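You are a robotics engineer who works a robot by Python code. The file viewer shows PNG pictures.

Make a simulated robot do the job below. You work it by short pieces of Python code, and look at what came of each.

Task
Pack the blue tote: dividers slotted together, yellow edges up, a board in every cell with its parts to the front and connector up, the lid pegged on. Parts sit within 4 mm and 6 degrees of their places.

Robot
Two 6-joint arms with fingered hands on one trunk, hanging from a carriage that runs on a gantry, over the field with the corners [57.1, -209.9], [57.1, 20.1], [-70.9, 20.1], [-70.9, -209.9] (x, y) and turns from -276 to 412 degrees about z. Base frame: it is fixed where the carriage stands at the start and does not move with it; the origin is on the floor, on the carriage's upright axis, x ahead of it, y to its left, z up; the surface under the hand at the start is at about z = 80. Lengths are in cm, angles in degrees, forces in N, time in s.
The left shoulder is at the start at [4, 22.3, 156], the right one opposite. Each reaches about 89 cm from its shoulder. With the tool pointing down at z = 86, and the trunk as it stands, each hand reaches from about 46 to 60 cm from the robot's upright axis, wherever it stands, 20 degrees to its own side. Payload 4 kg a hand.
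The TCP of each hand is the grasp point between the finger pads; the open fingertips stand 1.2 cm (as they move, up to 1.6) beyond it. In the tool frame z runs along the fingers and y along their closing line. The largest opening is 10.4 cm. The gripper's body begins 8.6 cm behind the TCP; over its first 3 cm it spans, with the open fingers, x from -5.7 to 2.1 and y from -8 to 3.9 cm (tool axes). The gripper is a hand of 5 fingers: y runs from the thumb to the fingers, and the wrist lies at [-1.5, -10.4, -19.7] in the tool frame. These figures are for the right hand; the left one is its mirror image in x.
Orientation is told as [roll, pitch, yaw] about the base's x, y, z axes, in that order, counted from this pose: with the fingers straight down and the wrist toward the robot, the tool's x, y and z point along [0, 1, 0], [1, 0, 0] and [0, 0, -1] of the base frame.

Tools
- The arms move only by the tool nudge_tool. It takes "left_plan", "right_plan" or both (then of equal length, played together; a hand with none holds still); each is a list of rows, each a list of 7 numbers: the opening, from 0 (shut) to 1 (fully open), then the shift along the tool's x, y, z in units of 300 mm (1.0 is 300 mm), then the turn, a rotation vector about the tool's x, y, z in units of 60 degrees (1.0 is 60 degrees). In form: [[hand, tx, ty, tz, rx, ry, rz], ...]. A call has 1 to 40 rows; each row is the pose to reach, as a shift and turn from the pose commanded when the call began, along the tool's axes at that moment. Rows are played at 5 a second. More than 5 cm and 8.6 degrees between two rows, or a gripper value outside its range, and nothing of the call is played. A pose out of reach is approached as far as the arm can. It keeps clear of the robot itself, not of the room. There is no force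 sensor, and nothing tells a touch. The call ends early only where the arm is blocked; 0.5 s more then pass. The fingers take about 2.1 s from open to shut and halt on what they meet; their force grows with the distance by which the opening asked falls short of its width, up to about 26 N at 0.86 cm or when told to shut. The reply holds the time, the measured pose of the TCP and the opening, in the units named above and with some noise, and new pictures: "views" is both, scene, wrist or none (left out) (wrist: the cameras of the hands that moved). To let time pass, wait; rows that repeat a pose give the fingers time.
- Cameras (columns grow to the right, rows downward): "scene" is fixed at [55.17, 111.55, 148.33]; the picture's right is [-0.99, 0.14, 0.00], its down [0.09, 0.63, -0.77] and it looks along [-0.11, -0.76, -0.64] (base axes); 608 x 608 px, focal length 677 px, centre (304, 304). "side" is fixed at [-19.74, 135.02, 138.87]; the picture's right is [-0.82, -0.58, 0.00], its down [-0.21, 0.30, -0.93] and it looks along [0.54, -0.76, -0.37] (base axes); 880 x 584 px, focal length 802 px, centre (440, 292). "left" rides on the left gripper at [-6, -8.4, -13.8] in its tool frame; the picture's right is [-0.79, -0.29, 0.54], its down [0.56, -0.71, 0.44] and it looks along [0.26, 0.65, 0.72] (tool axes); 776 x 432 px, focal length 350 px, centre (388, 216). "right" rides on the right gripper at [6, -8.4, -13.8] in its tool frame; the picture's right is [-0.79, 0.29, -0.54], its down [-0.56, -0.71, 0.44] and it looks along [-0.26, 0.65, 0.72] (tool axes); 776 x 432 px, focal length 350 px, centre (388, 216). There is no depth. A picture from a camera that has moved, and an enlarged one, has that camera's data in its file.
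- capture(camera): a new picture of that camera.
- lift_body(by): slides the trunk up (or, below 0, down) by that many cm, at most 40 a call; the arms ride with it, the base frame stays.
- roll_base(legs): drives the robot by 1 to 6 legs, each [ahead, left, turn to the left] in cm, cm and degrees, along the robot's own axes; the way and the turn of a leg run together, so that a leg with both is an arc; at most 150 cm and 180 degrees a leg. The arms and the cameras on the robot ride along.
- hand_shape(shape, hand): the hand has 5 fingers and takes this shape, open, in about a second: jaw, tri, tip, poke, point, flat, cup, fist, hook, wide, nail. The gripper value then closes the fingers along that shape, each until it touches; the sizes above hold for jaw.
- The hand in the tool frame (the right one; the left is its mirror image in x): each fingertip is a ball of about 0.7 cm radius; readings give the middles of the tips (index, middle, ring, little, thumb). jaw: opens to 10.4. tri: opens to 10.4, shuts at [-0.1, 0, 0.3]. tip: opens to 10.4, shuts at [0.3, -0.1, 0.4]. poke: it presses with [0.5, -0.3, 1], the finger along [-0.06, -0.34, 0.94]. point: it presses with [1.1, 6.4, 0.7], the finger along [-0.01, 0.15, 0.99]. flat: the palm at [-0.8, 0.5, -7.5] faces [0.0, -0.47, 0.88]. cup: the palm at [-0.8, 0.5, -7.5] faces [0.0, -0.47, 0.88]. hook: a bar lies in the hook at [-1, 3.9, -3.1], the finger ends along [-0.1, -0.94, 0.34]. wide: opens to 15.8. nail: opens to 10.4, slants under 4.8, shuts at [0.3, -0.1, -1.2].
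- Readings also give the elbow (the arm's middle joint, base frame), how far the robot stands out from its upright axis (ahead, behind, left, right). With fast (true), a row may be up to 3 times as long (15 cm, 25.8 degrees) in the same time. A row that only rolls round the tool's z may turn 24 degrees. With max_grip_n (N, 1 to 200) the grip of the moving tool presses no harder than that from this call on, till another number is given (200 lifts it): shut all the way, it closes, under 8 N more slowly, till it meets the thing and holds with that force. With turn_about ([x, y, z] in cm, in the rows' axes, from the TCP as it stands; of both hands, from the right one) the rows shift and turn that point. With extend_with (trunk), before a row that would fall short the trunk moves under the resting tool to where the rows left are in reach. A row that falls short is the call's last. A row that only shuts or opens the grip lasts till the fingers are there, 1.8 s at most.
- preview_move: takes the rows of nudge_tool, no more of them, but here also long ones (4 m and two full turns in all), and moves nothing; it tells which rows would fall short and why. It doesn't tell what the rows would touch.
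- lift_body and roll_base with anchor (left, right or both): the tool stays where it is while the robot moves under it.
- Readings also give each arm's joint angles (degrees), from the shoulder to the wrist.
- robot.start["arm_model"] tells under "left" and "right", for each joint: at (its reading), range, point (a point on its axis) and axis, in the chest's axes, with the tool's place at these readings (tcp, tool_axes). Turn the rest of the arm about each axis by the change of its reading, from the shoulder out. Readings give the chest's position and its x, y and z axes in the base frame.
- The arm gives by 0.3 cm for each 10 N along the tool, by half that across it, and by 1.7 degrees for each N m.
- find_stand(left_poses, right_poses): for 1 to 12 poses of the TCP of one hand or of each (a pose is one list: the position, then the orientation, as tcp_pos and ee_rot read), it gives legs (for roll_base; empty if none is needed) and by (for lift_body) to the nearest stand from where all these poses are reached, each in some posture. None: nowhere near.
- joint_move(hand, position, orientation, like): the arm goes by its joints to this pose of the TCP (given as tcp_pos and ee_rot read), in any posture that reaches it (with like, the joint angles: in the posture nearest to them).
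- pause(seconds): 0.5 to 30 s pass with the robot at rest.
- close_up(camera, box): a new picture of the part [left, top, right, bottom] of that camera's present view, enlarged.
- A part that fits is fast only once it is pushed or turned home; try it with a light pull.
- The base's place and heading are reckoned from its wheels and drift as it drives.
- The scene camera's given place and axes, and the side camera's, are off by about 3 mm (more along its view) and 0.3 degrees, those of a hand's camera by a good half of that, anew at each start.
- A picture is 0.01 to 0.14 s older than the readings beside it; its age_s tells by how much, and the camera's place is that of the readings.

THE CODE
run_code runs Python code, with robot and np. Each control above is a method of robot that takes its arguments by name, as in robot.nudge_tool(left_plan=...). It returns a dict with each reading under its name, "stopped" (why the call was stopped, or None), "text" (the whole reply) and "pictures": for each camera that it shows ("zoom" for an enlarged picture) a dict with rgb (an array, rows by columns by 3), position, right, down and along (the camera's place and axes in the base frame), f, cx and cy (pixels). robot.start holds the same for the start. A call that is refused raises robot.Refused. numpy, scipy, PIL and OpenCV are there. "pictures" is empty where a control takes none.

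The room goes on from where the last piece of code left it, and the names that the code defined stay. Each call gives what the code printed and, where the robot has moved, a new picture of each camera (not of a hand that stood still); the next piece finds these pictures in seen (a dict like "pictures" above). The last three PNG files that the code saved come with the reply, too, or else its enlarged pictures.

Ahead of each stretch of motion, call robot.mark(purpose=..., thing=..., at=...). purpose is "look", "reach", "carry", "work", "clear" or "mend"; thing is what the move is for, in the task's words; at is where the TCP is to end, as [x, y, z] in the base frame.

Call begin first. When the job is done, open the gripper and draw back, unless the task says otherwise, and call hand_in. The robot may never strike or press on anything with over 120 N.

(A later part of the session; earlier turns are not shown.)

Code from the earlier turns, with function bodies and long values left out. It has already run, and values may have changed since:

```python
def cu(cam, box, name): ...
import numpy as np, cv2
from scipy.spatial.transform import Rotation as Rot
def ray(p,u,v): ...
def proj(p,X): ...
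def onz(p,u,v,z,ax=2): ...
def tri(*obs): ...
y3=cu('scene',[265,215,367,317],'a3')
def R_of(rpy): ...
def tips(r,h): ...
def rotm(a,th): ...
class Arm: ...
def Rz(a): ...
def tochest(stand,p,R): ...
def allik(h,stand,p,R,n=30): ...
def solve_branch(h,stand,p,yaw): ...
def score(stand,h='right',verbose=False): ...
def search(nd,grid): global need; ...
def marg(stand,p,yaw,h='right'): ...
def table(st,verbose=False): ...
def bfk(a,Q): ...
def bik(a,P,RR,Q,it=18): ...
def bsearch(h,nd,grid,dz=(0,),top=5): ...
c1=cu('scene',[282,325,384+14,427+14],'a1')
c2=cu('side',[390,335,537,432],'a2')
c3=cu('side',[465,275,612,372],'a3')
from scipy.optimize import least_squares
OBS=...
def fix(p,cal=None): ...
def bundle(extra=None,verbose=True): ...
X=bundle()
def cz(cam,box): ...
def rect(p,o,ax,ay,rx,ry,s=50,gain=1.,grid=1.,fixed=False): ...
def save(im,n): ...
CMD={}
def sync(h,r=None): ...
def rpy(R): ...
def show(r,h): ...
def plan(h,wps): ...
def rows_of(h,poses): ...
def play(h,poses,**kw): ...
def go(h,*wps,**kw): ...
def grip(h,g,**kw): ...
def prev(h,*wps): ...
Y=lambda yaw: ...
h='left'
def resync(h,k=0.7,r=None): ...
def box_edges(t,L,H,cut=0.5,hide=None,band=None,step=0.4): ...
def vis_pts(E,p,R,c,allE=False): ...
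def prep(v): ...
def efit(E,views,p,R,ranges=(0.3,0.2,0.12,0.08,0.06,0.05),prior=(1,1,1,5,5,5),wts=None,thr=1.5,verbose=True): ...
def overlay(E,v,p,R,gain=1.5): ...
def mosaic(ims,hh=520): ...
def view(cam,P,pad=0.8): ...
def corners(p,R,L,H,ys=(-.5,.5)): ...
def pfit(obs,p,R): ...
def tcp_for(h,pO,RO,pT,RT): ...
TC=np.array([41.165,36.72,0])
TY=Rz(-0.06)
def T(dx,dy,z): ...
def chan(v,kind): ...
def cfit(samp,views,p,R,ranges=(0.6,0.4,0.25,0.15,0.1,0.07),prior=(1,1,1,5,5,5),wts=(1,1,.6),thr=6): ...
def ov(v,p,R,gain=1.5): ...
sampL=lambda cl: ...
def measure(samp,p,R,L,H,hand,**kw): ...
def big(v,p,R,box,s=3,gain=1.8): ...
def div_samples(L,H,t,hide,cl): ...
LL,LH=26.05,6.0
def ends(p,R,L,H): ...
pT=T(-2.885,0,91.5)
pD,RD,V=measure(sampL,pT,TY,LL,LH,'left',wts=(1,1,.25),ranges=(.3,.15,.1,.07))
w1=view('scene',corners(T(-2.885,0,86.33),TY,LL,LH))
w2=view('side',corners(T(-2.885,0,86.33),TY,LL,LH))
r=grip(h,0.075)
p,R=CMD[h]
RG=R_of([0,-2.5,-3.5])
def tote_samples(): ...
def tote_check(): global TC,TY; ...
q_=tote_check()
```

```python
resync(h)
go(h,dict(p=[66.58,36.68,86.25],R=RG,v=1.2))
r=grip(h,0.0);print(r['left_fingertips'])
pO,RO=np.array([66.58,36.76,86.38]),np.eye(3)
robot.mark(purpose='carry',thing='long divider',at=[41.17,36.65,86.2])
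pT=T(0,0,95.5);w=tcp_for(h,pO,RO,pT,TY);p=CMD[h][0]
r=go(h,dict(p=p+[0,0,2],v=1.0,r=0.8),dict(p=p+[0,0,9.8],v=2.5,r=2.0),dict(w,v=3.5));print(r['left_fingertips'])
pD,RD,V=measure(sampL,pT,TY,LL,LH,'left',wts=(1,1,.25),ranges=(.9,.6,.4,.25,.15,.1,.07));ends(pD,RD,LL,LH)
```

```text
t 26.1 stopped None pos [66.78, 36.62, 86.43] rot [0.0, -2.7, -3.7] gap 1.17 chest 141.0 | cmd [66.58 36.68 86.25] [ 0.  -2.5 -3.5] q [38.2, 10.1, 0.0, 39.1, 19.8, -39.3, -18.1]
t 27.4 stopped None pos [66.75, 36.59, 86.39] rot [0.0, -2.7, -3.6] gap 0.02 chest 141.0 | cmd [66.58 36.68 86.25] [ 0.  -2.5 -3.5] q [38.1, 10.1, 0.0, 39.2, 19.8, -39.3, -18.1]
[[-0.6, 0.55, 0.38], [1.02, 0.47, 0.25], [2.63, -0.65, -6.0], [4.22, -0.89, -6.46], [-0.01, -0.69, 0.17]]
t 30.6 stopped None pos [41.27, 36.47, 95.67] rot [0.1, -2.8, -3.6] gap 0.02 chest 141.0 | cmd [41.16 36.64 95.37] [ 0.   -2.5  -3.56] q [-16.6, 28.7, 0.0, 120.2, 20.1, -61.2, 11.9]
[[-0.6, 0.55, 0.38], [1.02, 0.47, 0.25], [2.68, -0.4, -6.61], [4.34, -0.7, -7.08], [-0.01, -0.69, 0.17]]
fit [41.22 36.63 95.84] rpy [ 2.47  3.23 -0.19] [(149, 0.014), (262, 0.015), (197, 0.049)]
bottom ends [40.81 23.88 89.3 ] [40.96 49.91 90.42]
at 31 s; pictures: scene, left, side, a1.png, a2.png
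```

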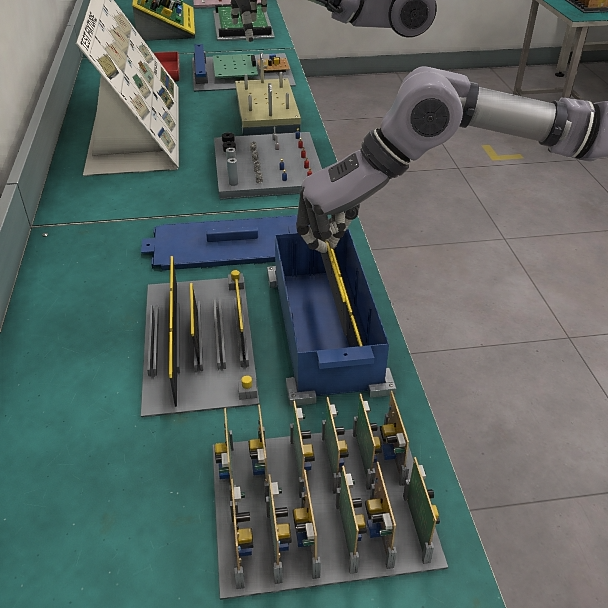

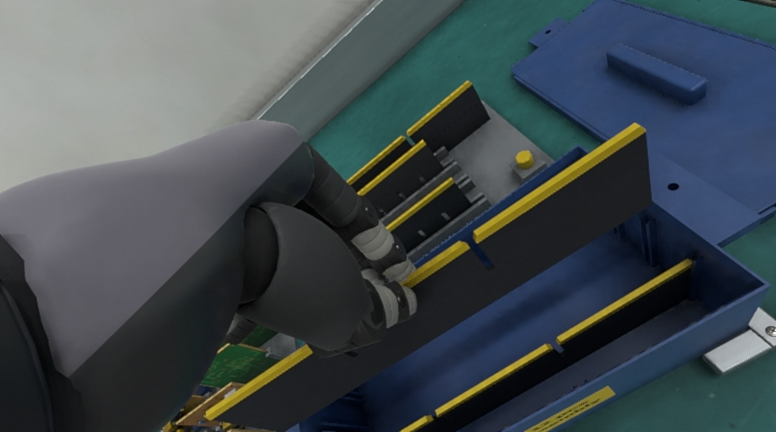

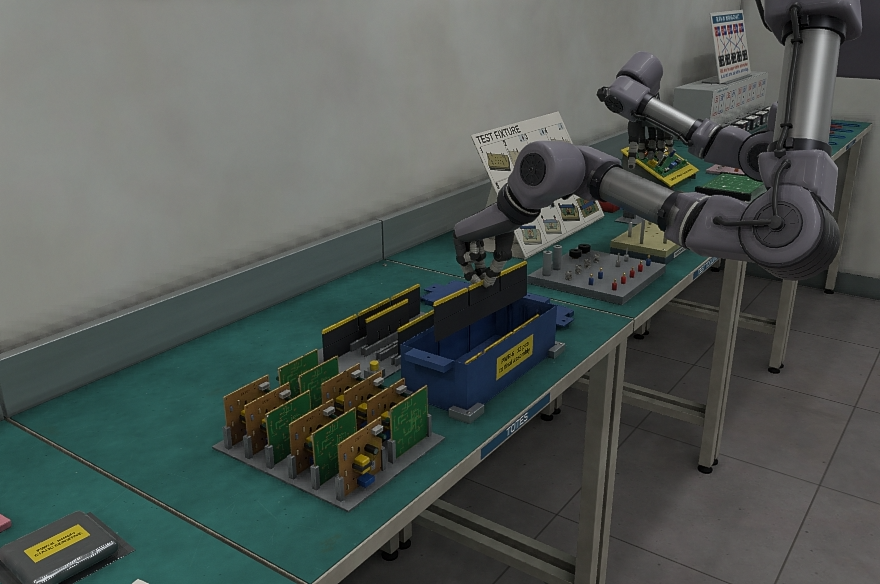

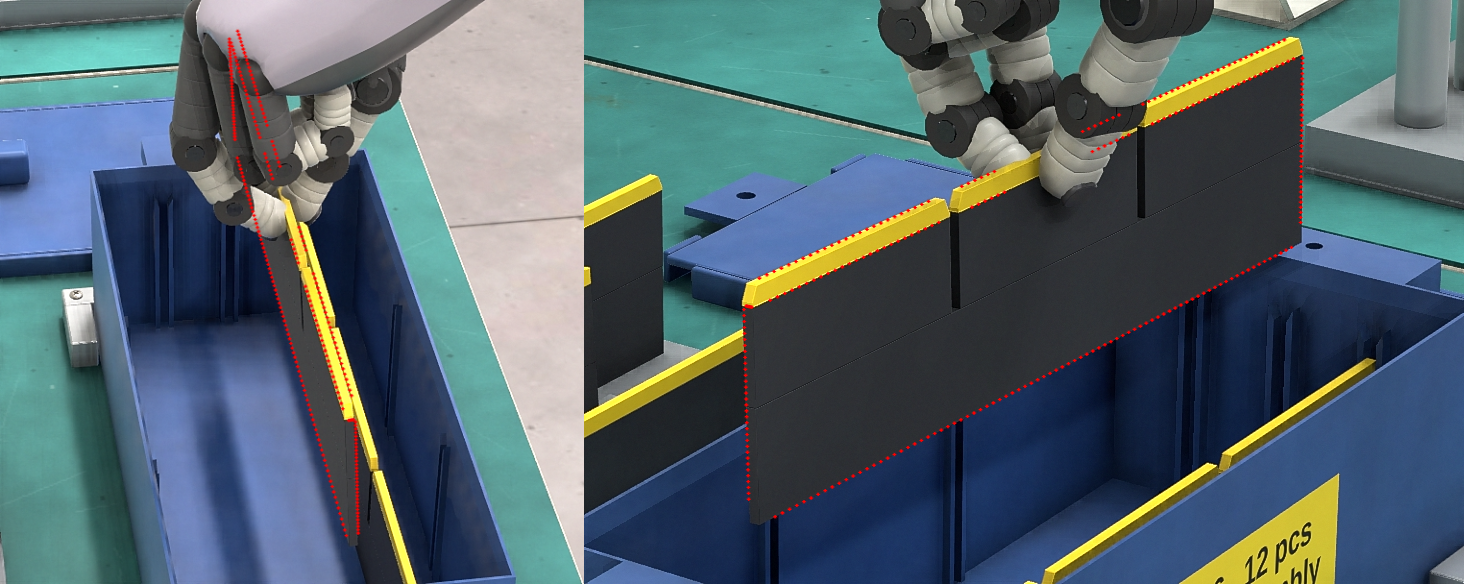

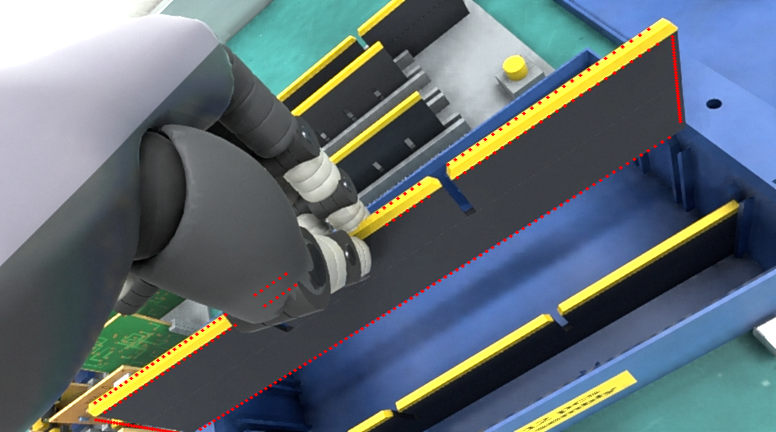

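```python
pT=T(0,0,93.85)
go(h,dict(tcp_for(h,pD,RD,T(0,0,95.1),TY),v=0.5,r=0.3),dict(tcp_for(h,pD,RD,pT,TY),v=0.7))
pD,RD,V=measure(sampL,pT,TY,LL,LH,'left',wts=(1,1,.25));ends(pD,RD,LL,LH);print(pT)
```

```text
t 32.1 stopped None pos [41.11, 36.66, 93.42] rot [-2.2, -6.0, -3.0] gap 0.02 chest 141.0 | cmd [41.14 36.71 93.38] [-2.29 -5.86 -3.2 ] q [-19.0, 28.7, 0.0, 116.6, 21.1, -51.8, 12.0]
fit [41.17 36.82 93.62] rpy [0.01 0.33 0.12] [(171, 0.013), (262, 0.015), (190, 0.048)]
bottom ends [41.16 23.8  87.62] [41.11 49.85 87.62]
[41.16 36.72 93.85]
at 32 s; pictures: scene, left, side, a1.png, a2.png
```

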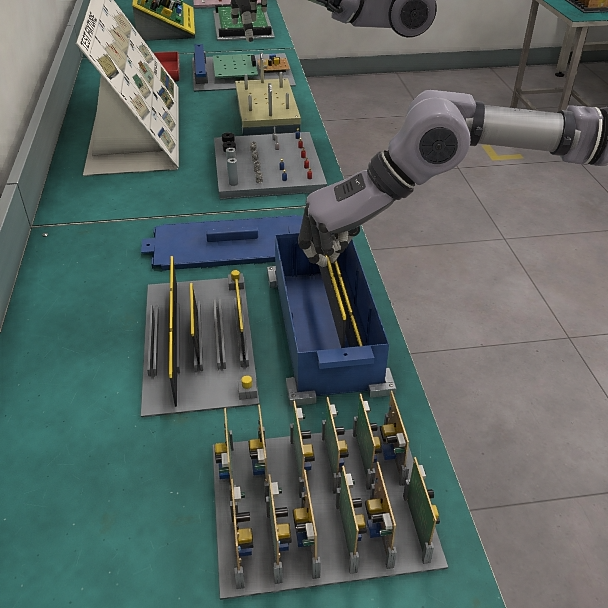

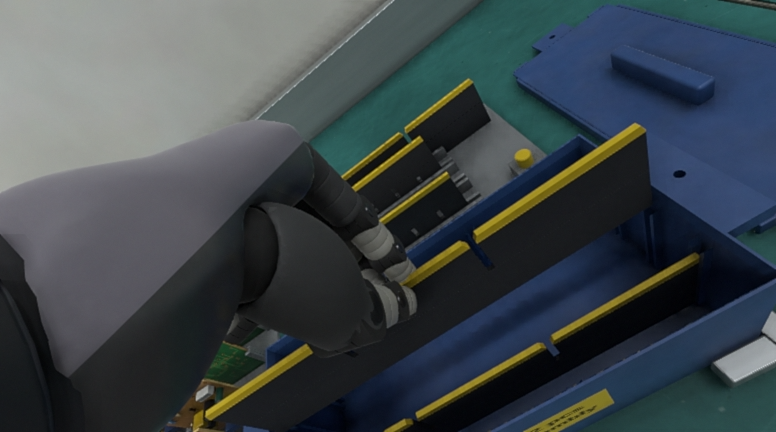

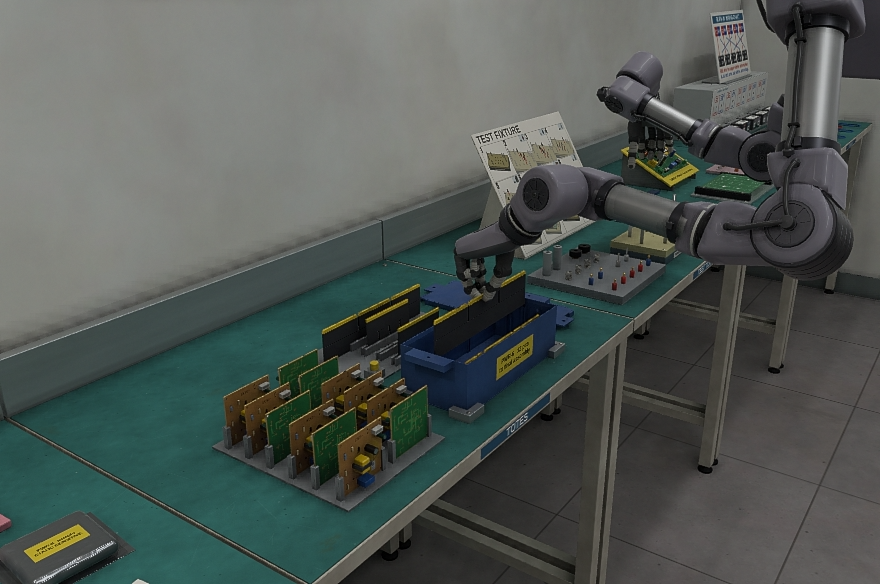

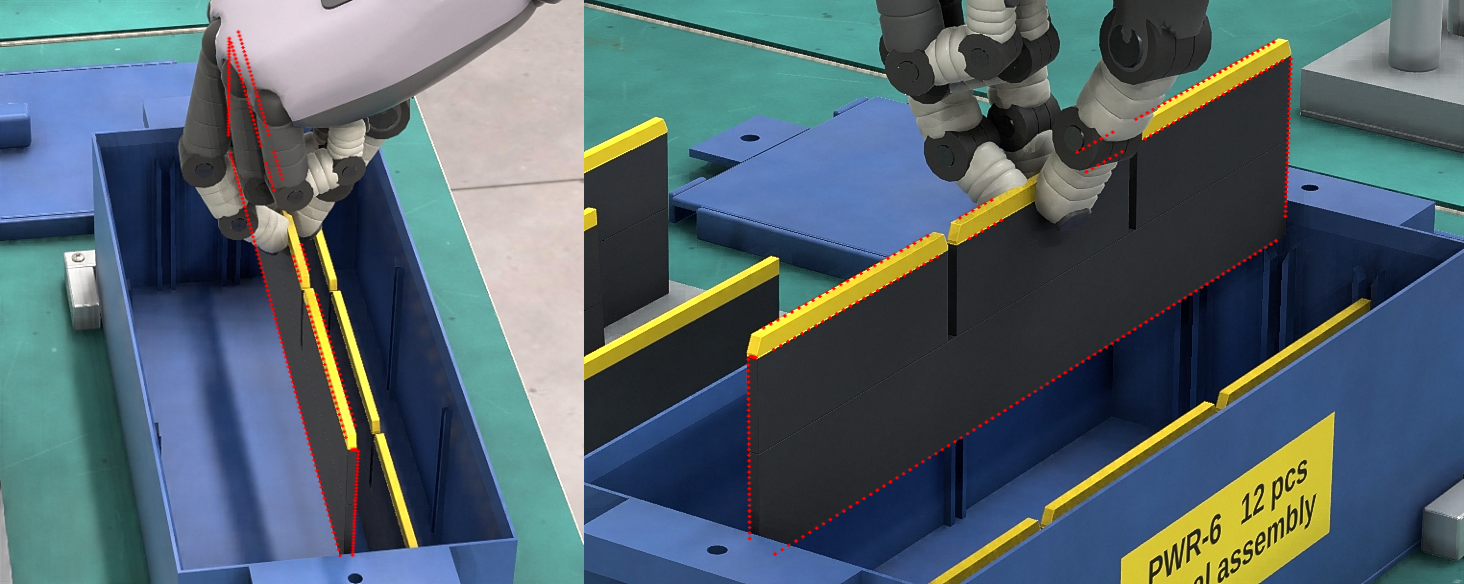

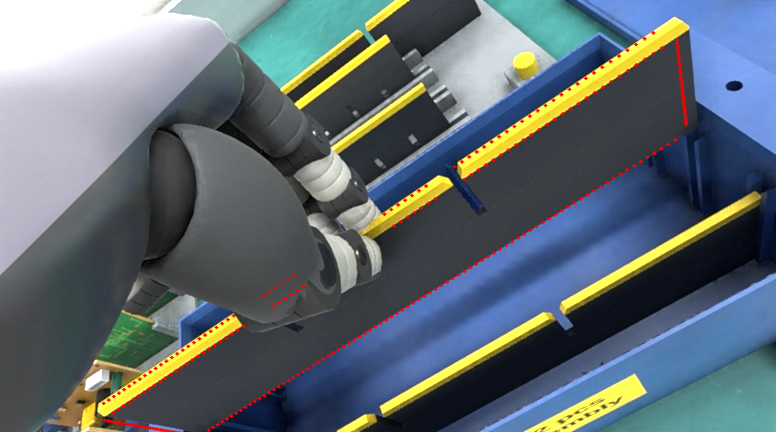

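```python
r=go(h,dict(tcp_for(h,pD,RD,T(0,0,92.2),TY),v=0.7,r=0.5),dict(tcp_for(h,pD,RD,T(0,0,86.36),TY),v=1.3))
w1=view('scene',corners(T(0,0,86.33),TY,LL,LH));w2=view('side',corners(T(0,0,86.33),TY,LL,LH));save(mosaic([w1['rgb'],w2['rgb']],584),'a1')
if abs(r['left_tcp_pos'][2]-CMD[h][0][2])<0.25:
    robot.mark(purpose='clear',thing='long divider',at=(CMD[h][0]+[0,0,5]).tolist())
    grip(h,0.09);p=CMD[h][0]
    robot.mark(purpose='reach',thing='long divider',at=[63.38,36.68,86.3])
    RG=R_of([0,-3,-3.5])
    go(h,dict(p=p+[0,0,4.8],v=2,r=1.5),dict(p=[63.38,36.7,91.0],R=RG,g=0.12,v=4,r=2),dict(p=[63.38,36.7,88.0],v=2))
```

```text
t 34.1 stopped None pos [41.15, 36.5, 86.23] rot [-2.2, -6.0, -3.0] gap 0.02 chest 141.0 | cmd [41.13 36.6  86.11] [-2.28 -6.19 -3.37] q [-16.7, 21.5, 0.0, 104.1, 21.0, -43.4, 2.6]
t 35.6 stopped None pos [41.15, 36.5, 86.23] rot [-2.2, -6.0, -3.5] gap 0.85 chest 141.0 | cmd [41.13 36.6  86.11] [-2.28 -6.19 -3.37] q [-16.7, 21.7, 0.0, 104.1, 21.7, -43.4, 1.9]
t 38.3 stopped None pos [63.55, 36.78, 88.0] rot [-0.3, -3.0, -3.4] gap 0.91 chest 141.0 | cmd [63.38 36.7  88.  ] [ 0.  -3.  -3.5] q [27.5, 11.5, 0.0, 59.5, 18.3, -48.3, -12.4]
at 38 s; pictures: scene, left, side, a1.png
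```

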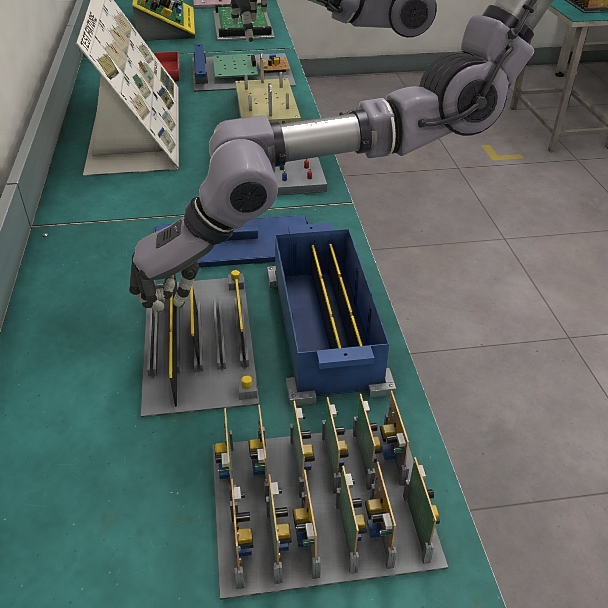

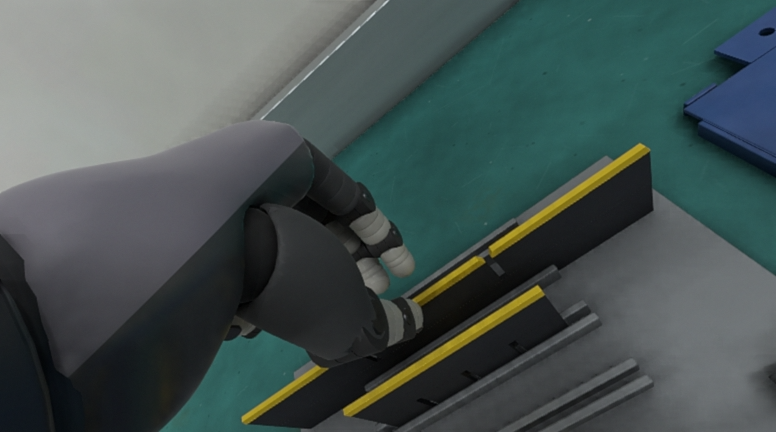

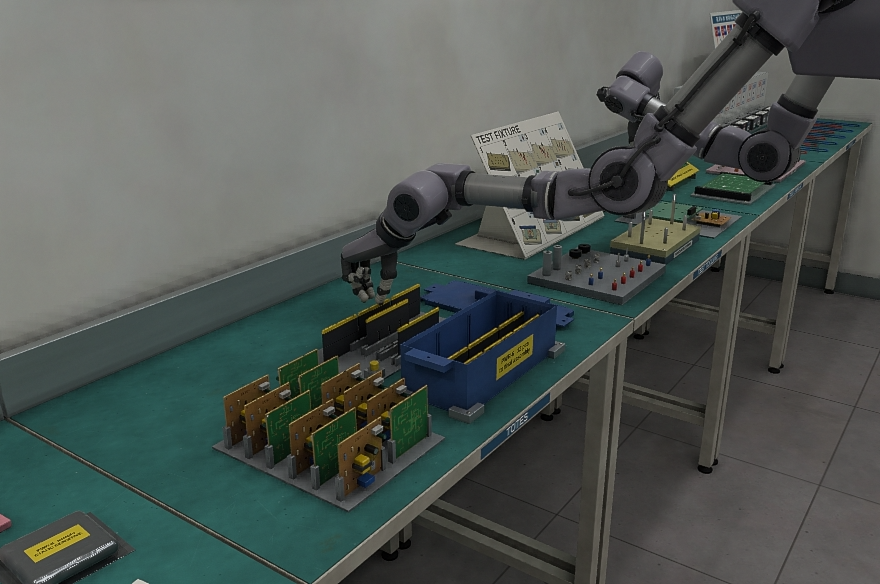

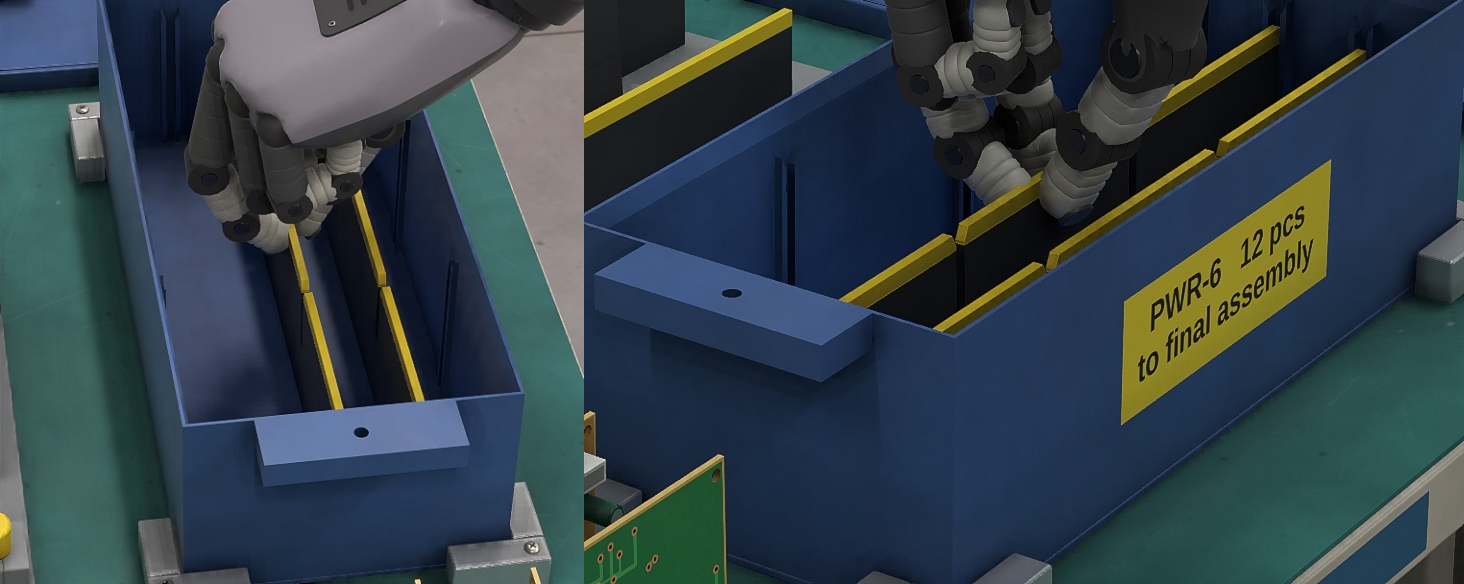

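```python
resync(h)
go(h,dict(p=[63.38,36.72,86.3],R=RG,v=1.2))
r=grip(h,0.0);print(r['left_fingertips']);resync(h)
pO,RO=np.array([63.38,36.76,86.38]),Rot.from_euler('xyz',[0.8,3,0],degrees=True).as_matrix()
robot.mark(purpose='carry',thing='long divider',at=[44.05,36.65,88.3])
pT=T(2.885,0,95.3);w=tcp_for(h,pO,RO,pT,TY);p=CMD[h][0]
r=go(h,dict(p=p+[0,0,2],v=1.0,r=0.8),dict(p=p+[0,0,9.8],v=2.5,r=2.0),dict(w,v=3.5));print(r['left_fingertips'])
pD,RD,V=measure(sampL,pT,TY,LL,LH,'left',wts=(1,1,.15),ranges=(.9,.6,.4,.25,.15,.1,.07));ends(pD,RD,LL,LH)
```

```text
t 39.3 stopped None pos [63.4, 36.67, 86.53] rot [0.3, -3.0, -3.4] gap 0.91 chest 141.0 | cmd [63.38 36.72 86.3 ] [ 0.  -3.  -3.5] q [28.0, 11.0, 0.0, 55.7, 18.1, -44.9, -13.5]
t 40.2 stopped None pos [63.35, 36.65, 86.4] rot [0.3, -3.0, -3.4] gap 0.02 chest 141.0 | cmd [63.38 36.72 86.3 ] [ 0.  -3.  -3.5] q [27.9, 10.9, 0.0, 55.7, 18.0, -44.9, -13.5]
[[-0.65, 0.62, 0.39], [1.04, 0.68, 0.46], [2.61, -0.68, -5.68], [4.15, -1.04, -6.26], [-0.03, -0.69, 0.29]]
t 43.3 stopped None pos [43.89, 36.43, 95.21] rot [-0.5, -5.8, -3.3] gap 0.02 chest 141.0 | cmd [44.03 36.63 95.29] [-0.52 -6.04 -3.45] q [-13.1, 26.4, 0.0, 116.0, 20.1, -57.9, 9.5]
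[[-0.65, 0.62, 0.39], [1.01, 0.47, 0.4], [2.75, -0.45, -6.57], [4.31, -0.71, -7.02], [0.08, -0.6, 0.23]]
fit [43.94 36.63 95.37] rpy [-1.61 -0.61 -0.31] [(162, 0.014), (262, 0.015), (170, 0.04)]
bottom ends [43.93 23.44 89.74] [44.08 49.48 89.  ]
at 43 s; pictures: scene, left, side, a1.png, a2.png
```

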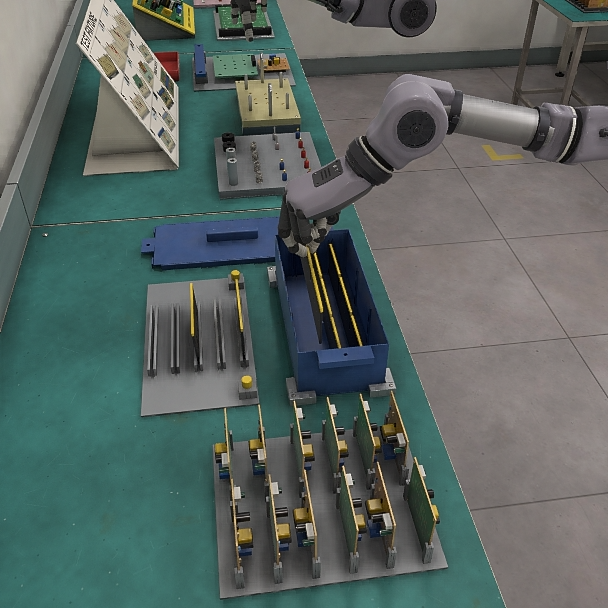

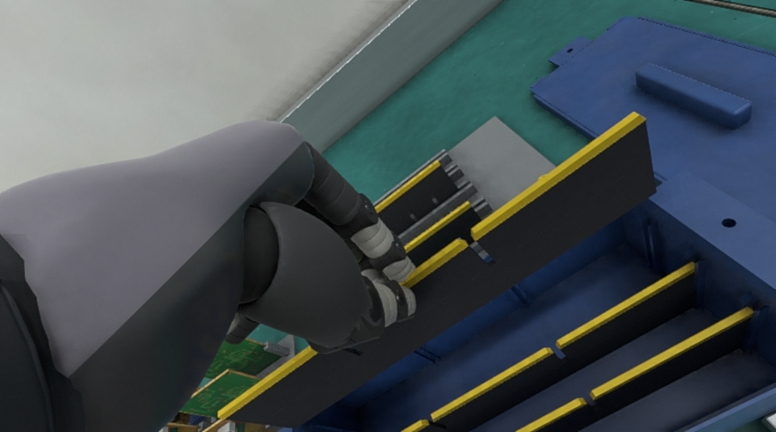

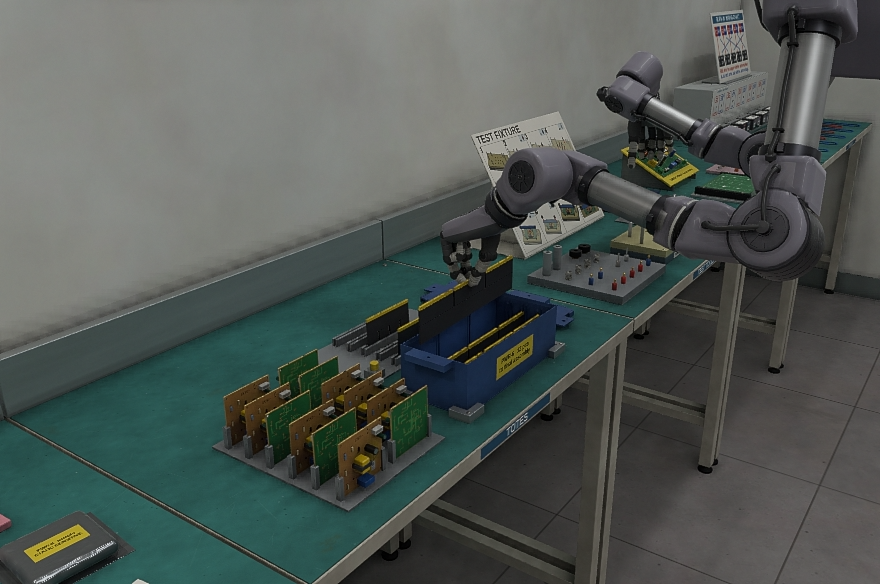

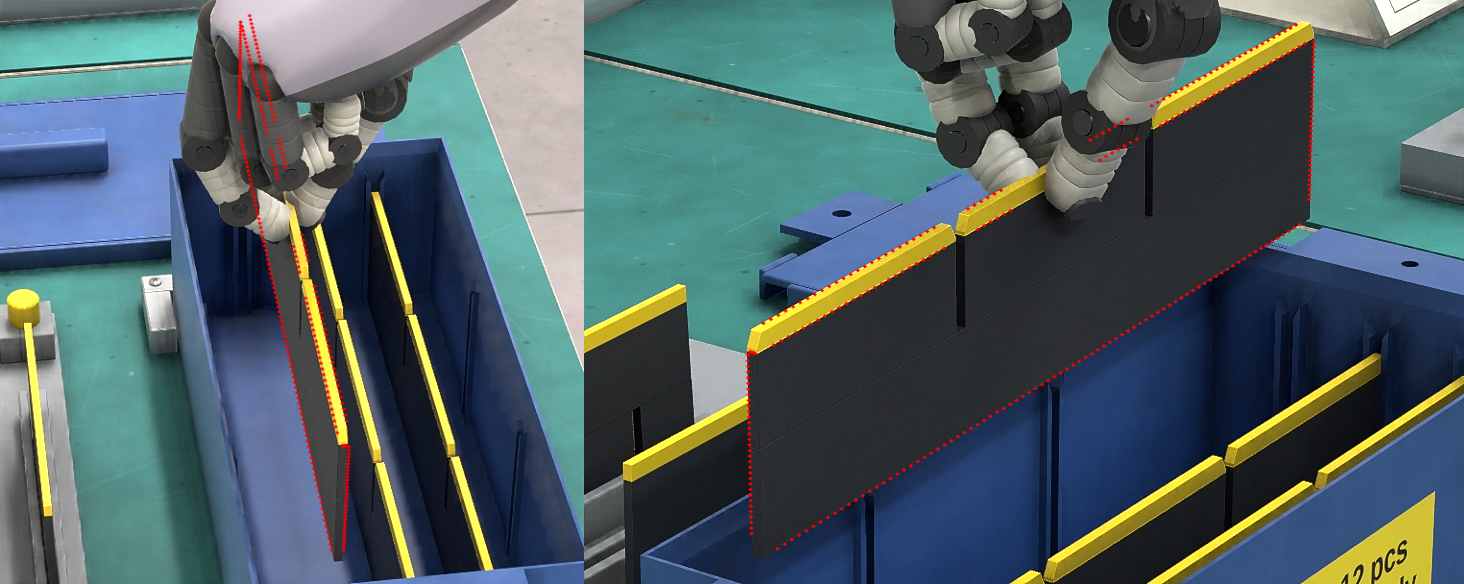

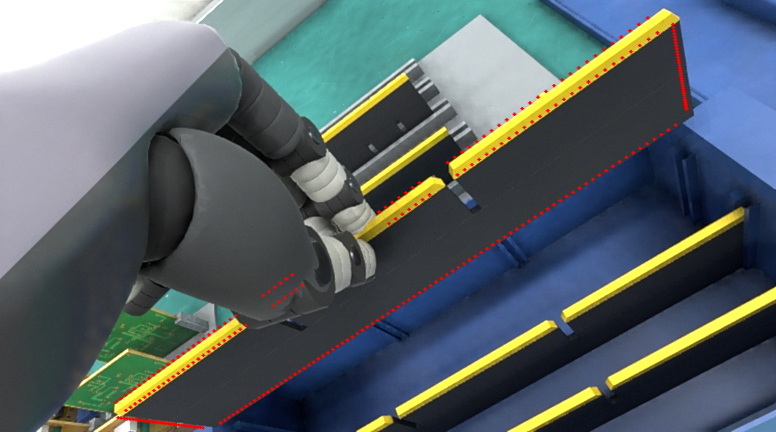

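```python
pT=T(2.885,0,93.95)
go(h,dict(tcp_for(h,pD,RD,T(2.86,-0.05,95.0),TY),v=0.5,r=0.3),dict(tcp_for(h,pD,RD,pT+[-.03,-.05,0],TY),v=0.7))
pD,RD,V=measure(sampL,pT,TY,LL,LH,'left',wts=(1,1,.15));ends(pD,RD,LL,LH);print(pT)
```

```text
t 44.6 stopped None pos [44.05, 36.56, 93.93] rot [1.2, -5.5, -3.4] gap 0.02 chest 141.0 | cmd [44.11 36.66 93.87] [ 1.07 -5.35 -3.35] q [-12.4, 23.9, 0.0, 113.8, 17.7, -57.3, 7.0]
fit [44.05 36.77 94.04] rpy [ 0.07 -0.32 -0.39] [(164, 0.015), (258, 0.016), (191, 0.046)]
bottom ends [44.   23.76 88.03] [44.17 49.81 88.06]
[44.05 36.72 93.95]
at 45 s; pictures: scene, left, side, a1.png, a2.png
```

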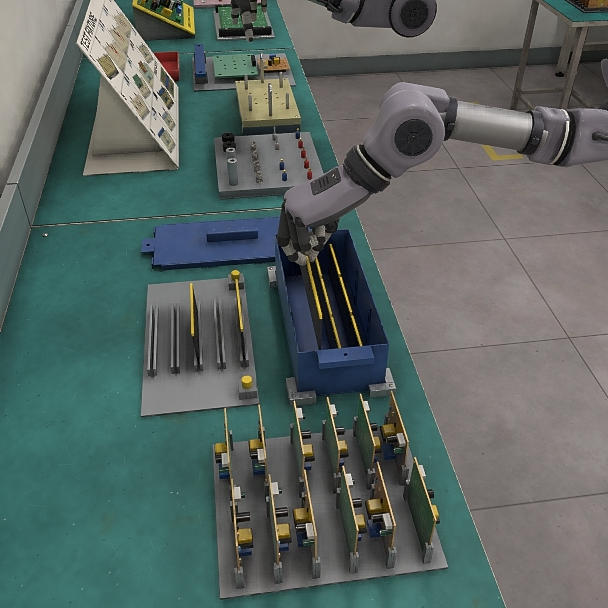

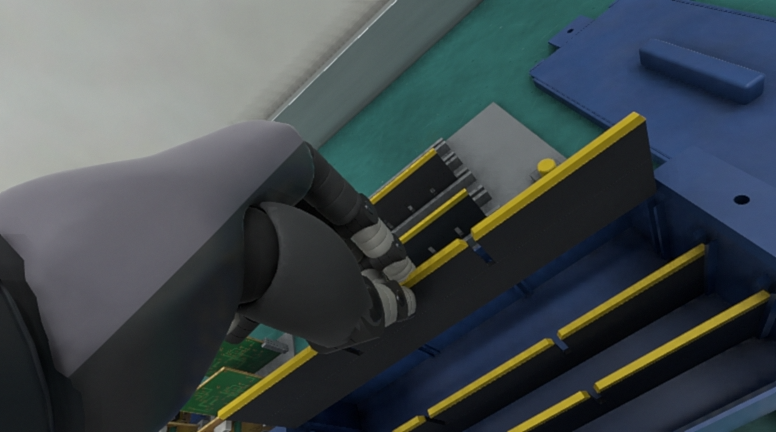

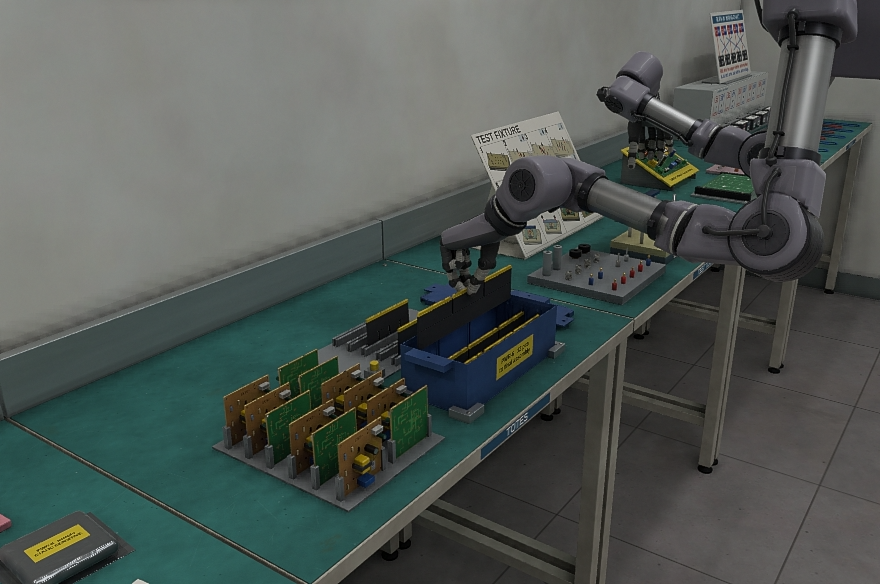

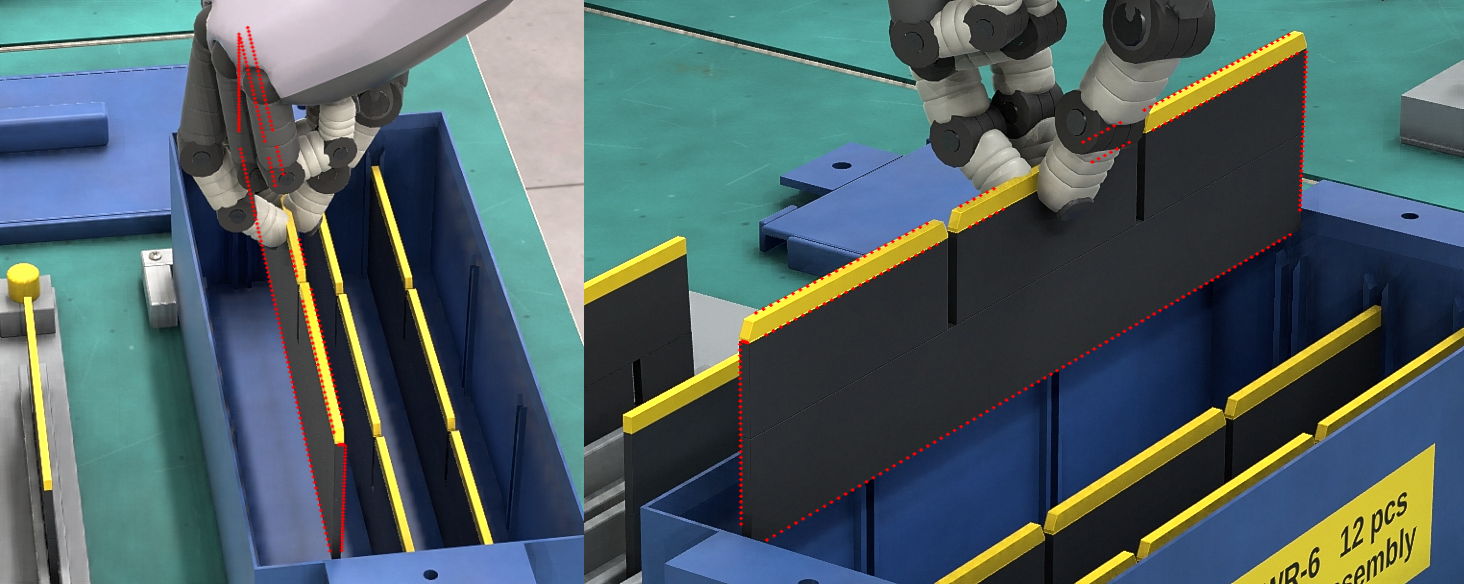

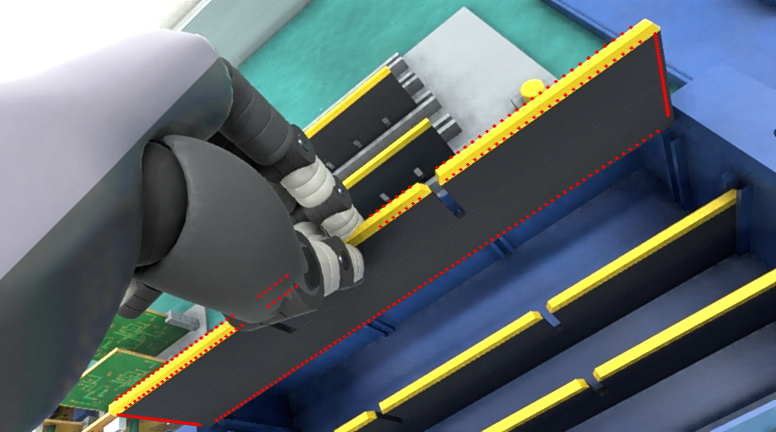

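```python
r=go(h,dict(tcp_for(h,pD,RD,T(2.885,0,93.55),TY),v=0.5,r=0.2),dict(tcp_for(h,pD,RD,T(2.885,0,92.2),TY),v=0.7,r=0.5),dict(tcp_for(h,pD,RD,T(2.885,0,88.4),TY),v=1.2))
w1=view('scene',corners(T(2.885,0,88.33),TY,LL,LH));w2=view('side',corners(T(2.885,0,88.33),TY,LL,LH));save(mosaic([w1['rgb'],w2['rgb']],584),'a1')
if abs(r['left_tcp_pos'][2]-CMD[h][0][2])<0.25:
    robot.mark(purpose='clear',thing='long divider',at=(CMD[h][0]+[0,0,3]).tolist())
    r=grip(h,0.065);print(r['left_fingertips'])
    w1=view('scene',corners(T(2.885,0,88.33),TY,LL,LH));w2=view('side',corners(T(2.885,0,88.33),TY,LL,LH));save(mosaic([w1['rgb'],w2['rgb']],584),'a2')
```

```text
t 46.4 stopped None pos [44.01, 36.55, 88.23] rot [1.2, -5.0, -3.1] gap 0.02 chest 141.0 | cmd [44.1  36.61 88.23] [ 0.99 -5.03 -3.02] q [-11.4, 19.2, 0.0, 104.2, 16.2, -50.0, 2.1]
t 47.7 stopped None pos [43.99, 36.57, 88.26] rot [1.2, -5.1, -2.9] gap 0.62 chest 141.0 | cmd [44.1  36.61 88.23] [ 0.99 -5.03 -3.02] q [-11.5, 19.2, 0.0, 104.2, 16.1, -50.0, 2.2]
[[-0.68, 1.1, 0.3], [0.97, 0.9, 0.35], [2.65, -0.56, -6.41], [4.3, -0.82, -6.79], [0.12, -1.07, 0.28]]
at 48 s; pictures: scene, left, side, a1.png, a2.png
```

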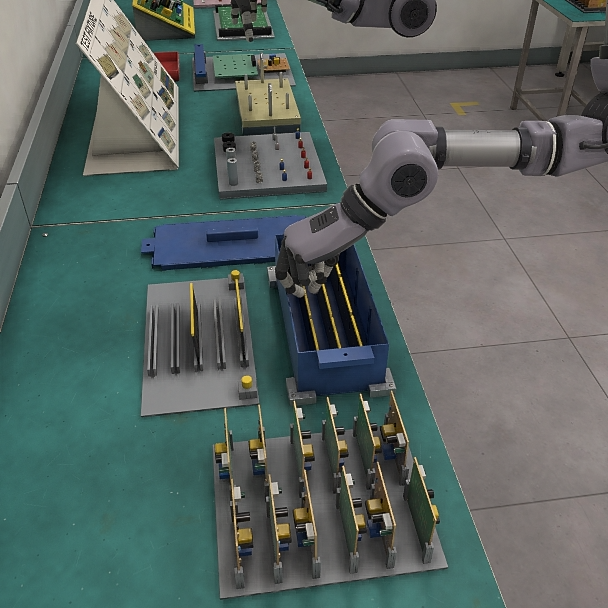

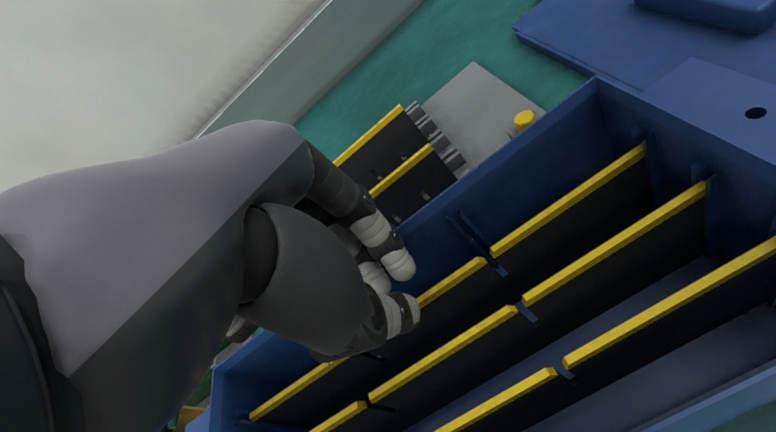

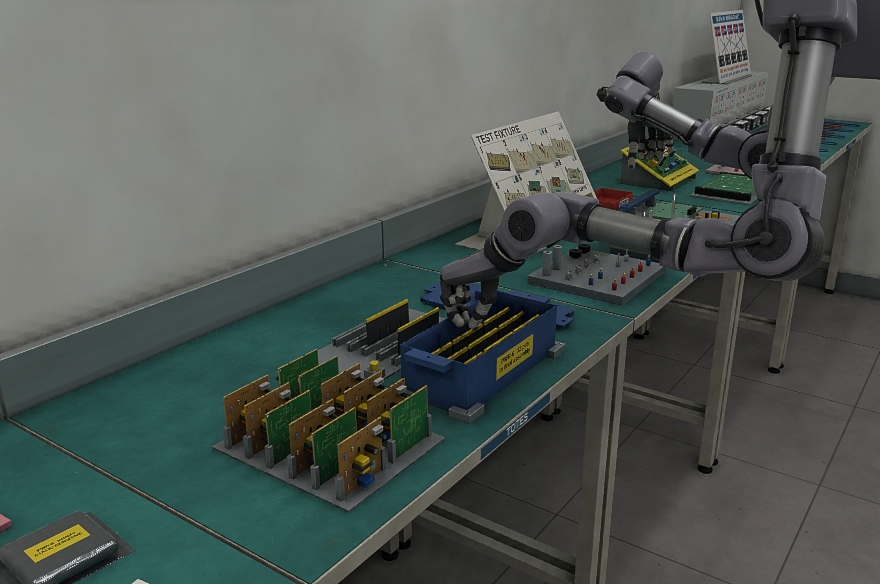

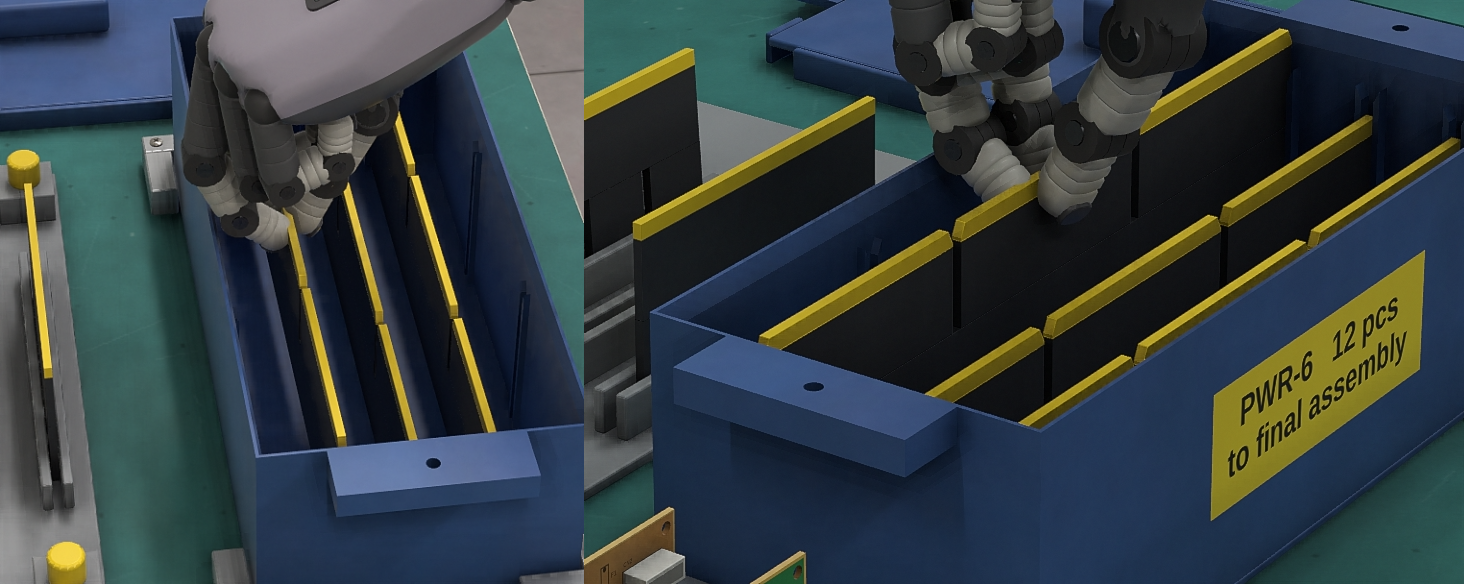

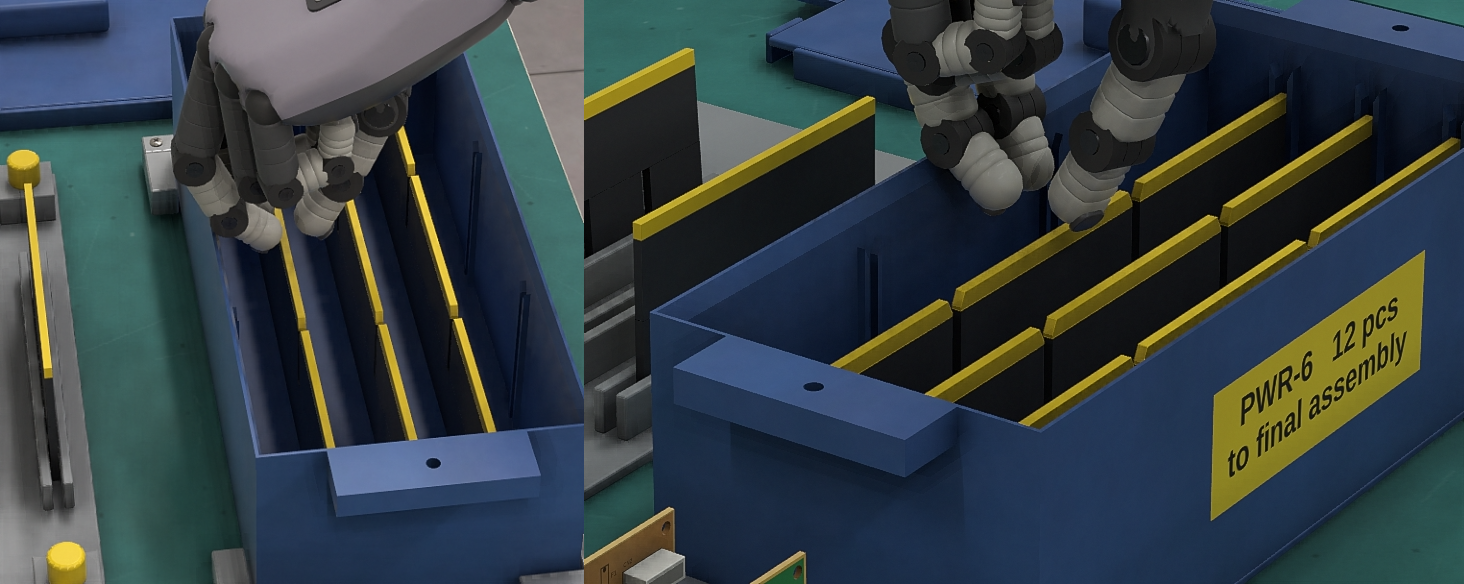

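```python
p=CMD[h][0]
robot.mark(purpose='reach',thing='short divider',at=[53.79,36.68,86.3])
RG=R_of([0,-3,-3.5])
go(h,dict(p=p+[-0.2,0,2.8],v=2,r=1.2),dict(p=[53.79,36.7,91.0],R=RG,g=0.12,v=3.5,r=2),dict(p=[53.79,36.7,88.0],v=2))
q_=tote_check()
w1=cz('scene',[285,245,387,347]);w2=cz('side',[410,280,557,378])
save(np.vstack([rect(w2,[41.165+dx-0.15,0,0],[0,1,0],[0,0,1],(44,29),(87.2,84.6),s=70,gain=2.0) for dx in(2.885,0,-2.885)]),'a1')
save(rect(w1,[0,0,86.33],[1,0,0],[0,1,0],(47.5,35),(29,44),s=55,gain=1.5),'a2')
```

```text
t 49.8 stopped None pos [53.6, 36.64, 87.88] rot [0.2, -2.9, -3.4] gap 1.17 chest 141.0 | cmd [53.79 36.7  88.  ] [-0.  -3.  -3.5] q [7.6, 15.0, 0.0, 86.0, 18.3, -53.9, -5.6]
tote shift [-0.  0. -0.] n 14 rms px 0.06
at 50 s; pictures: scene, left, side, a1.png, a2.png
```

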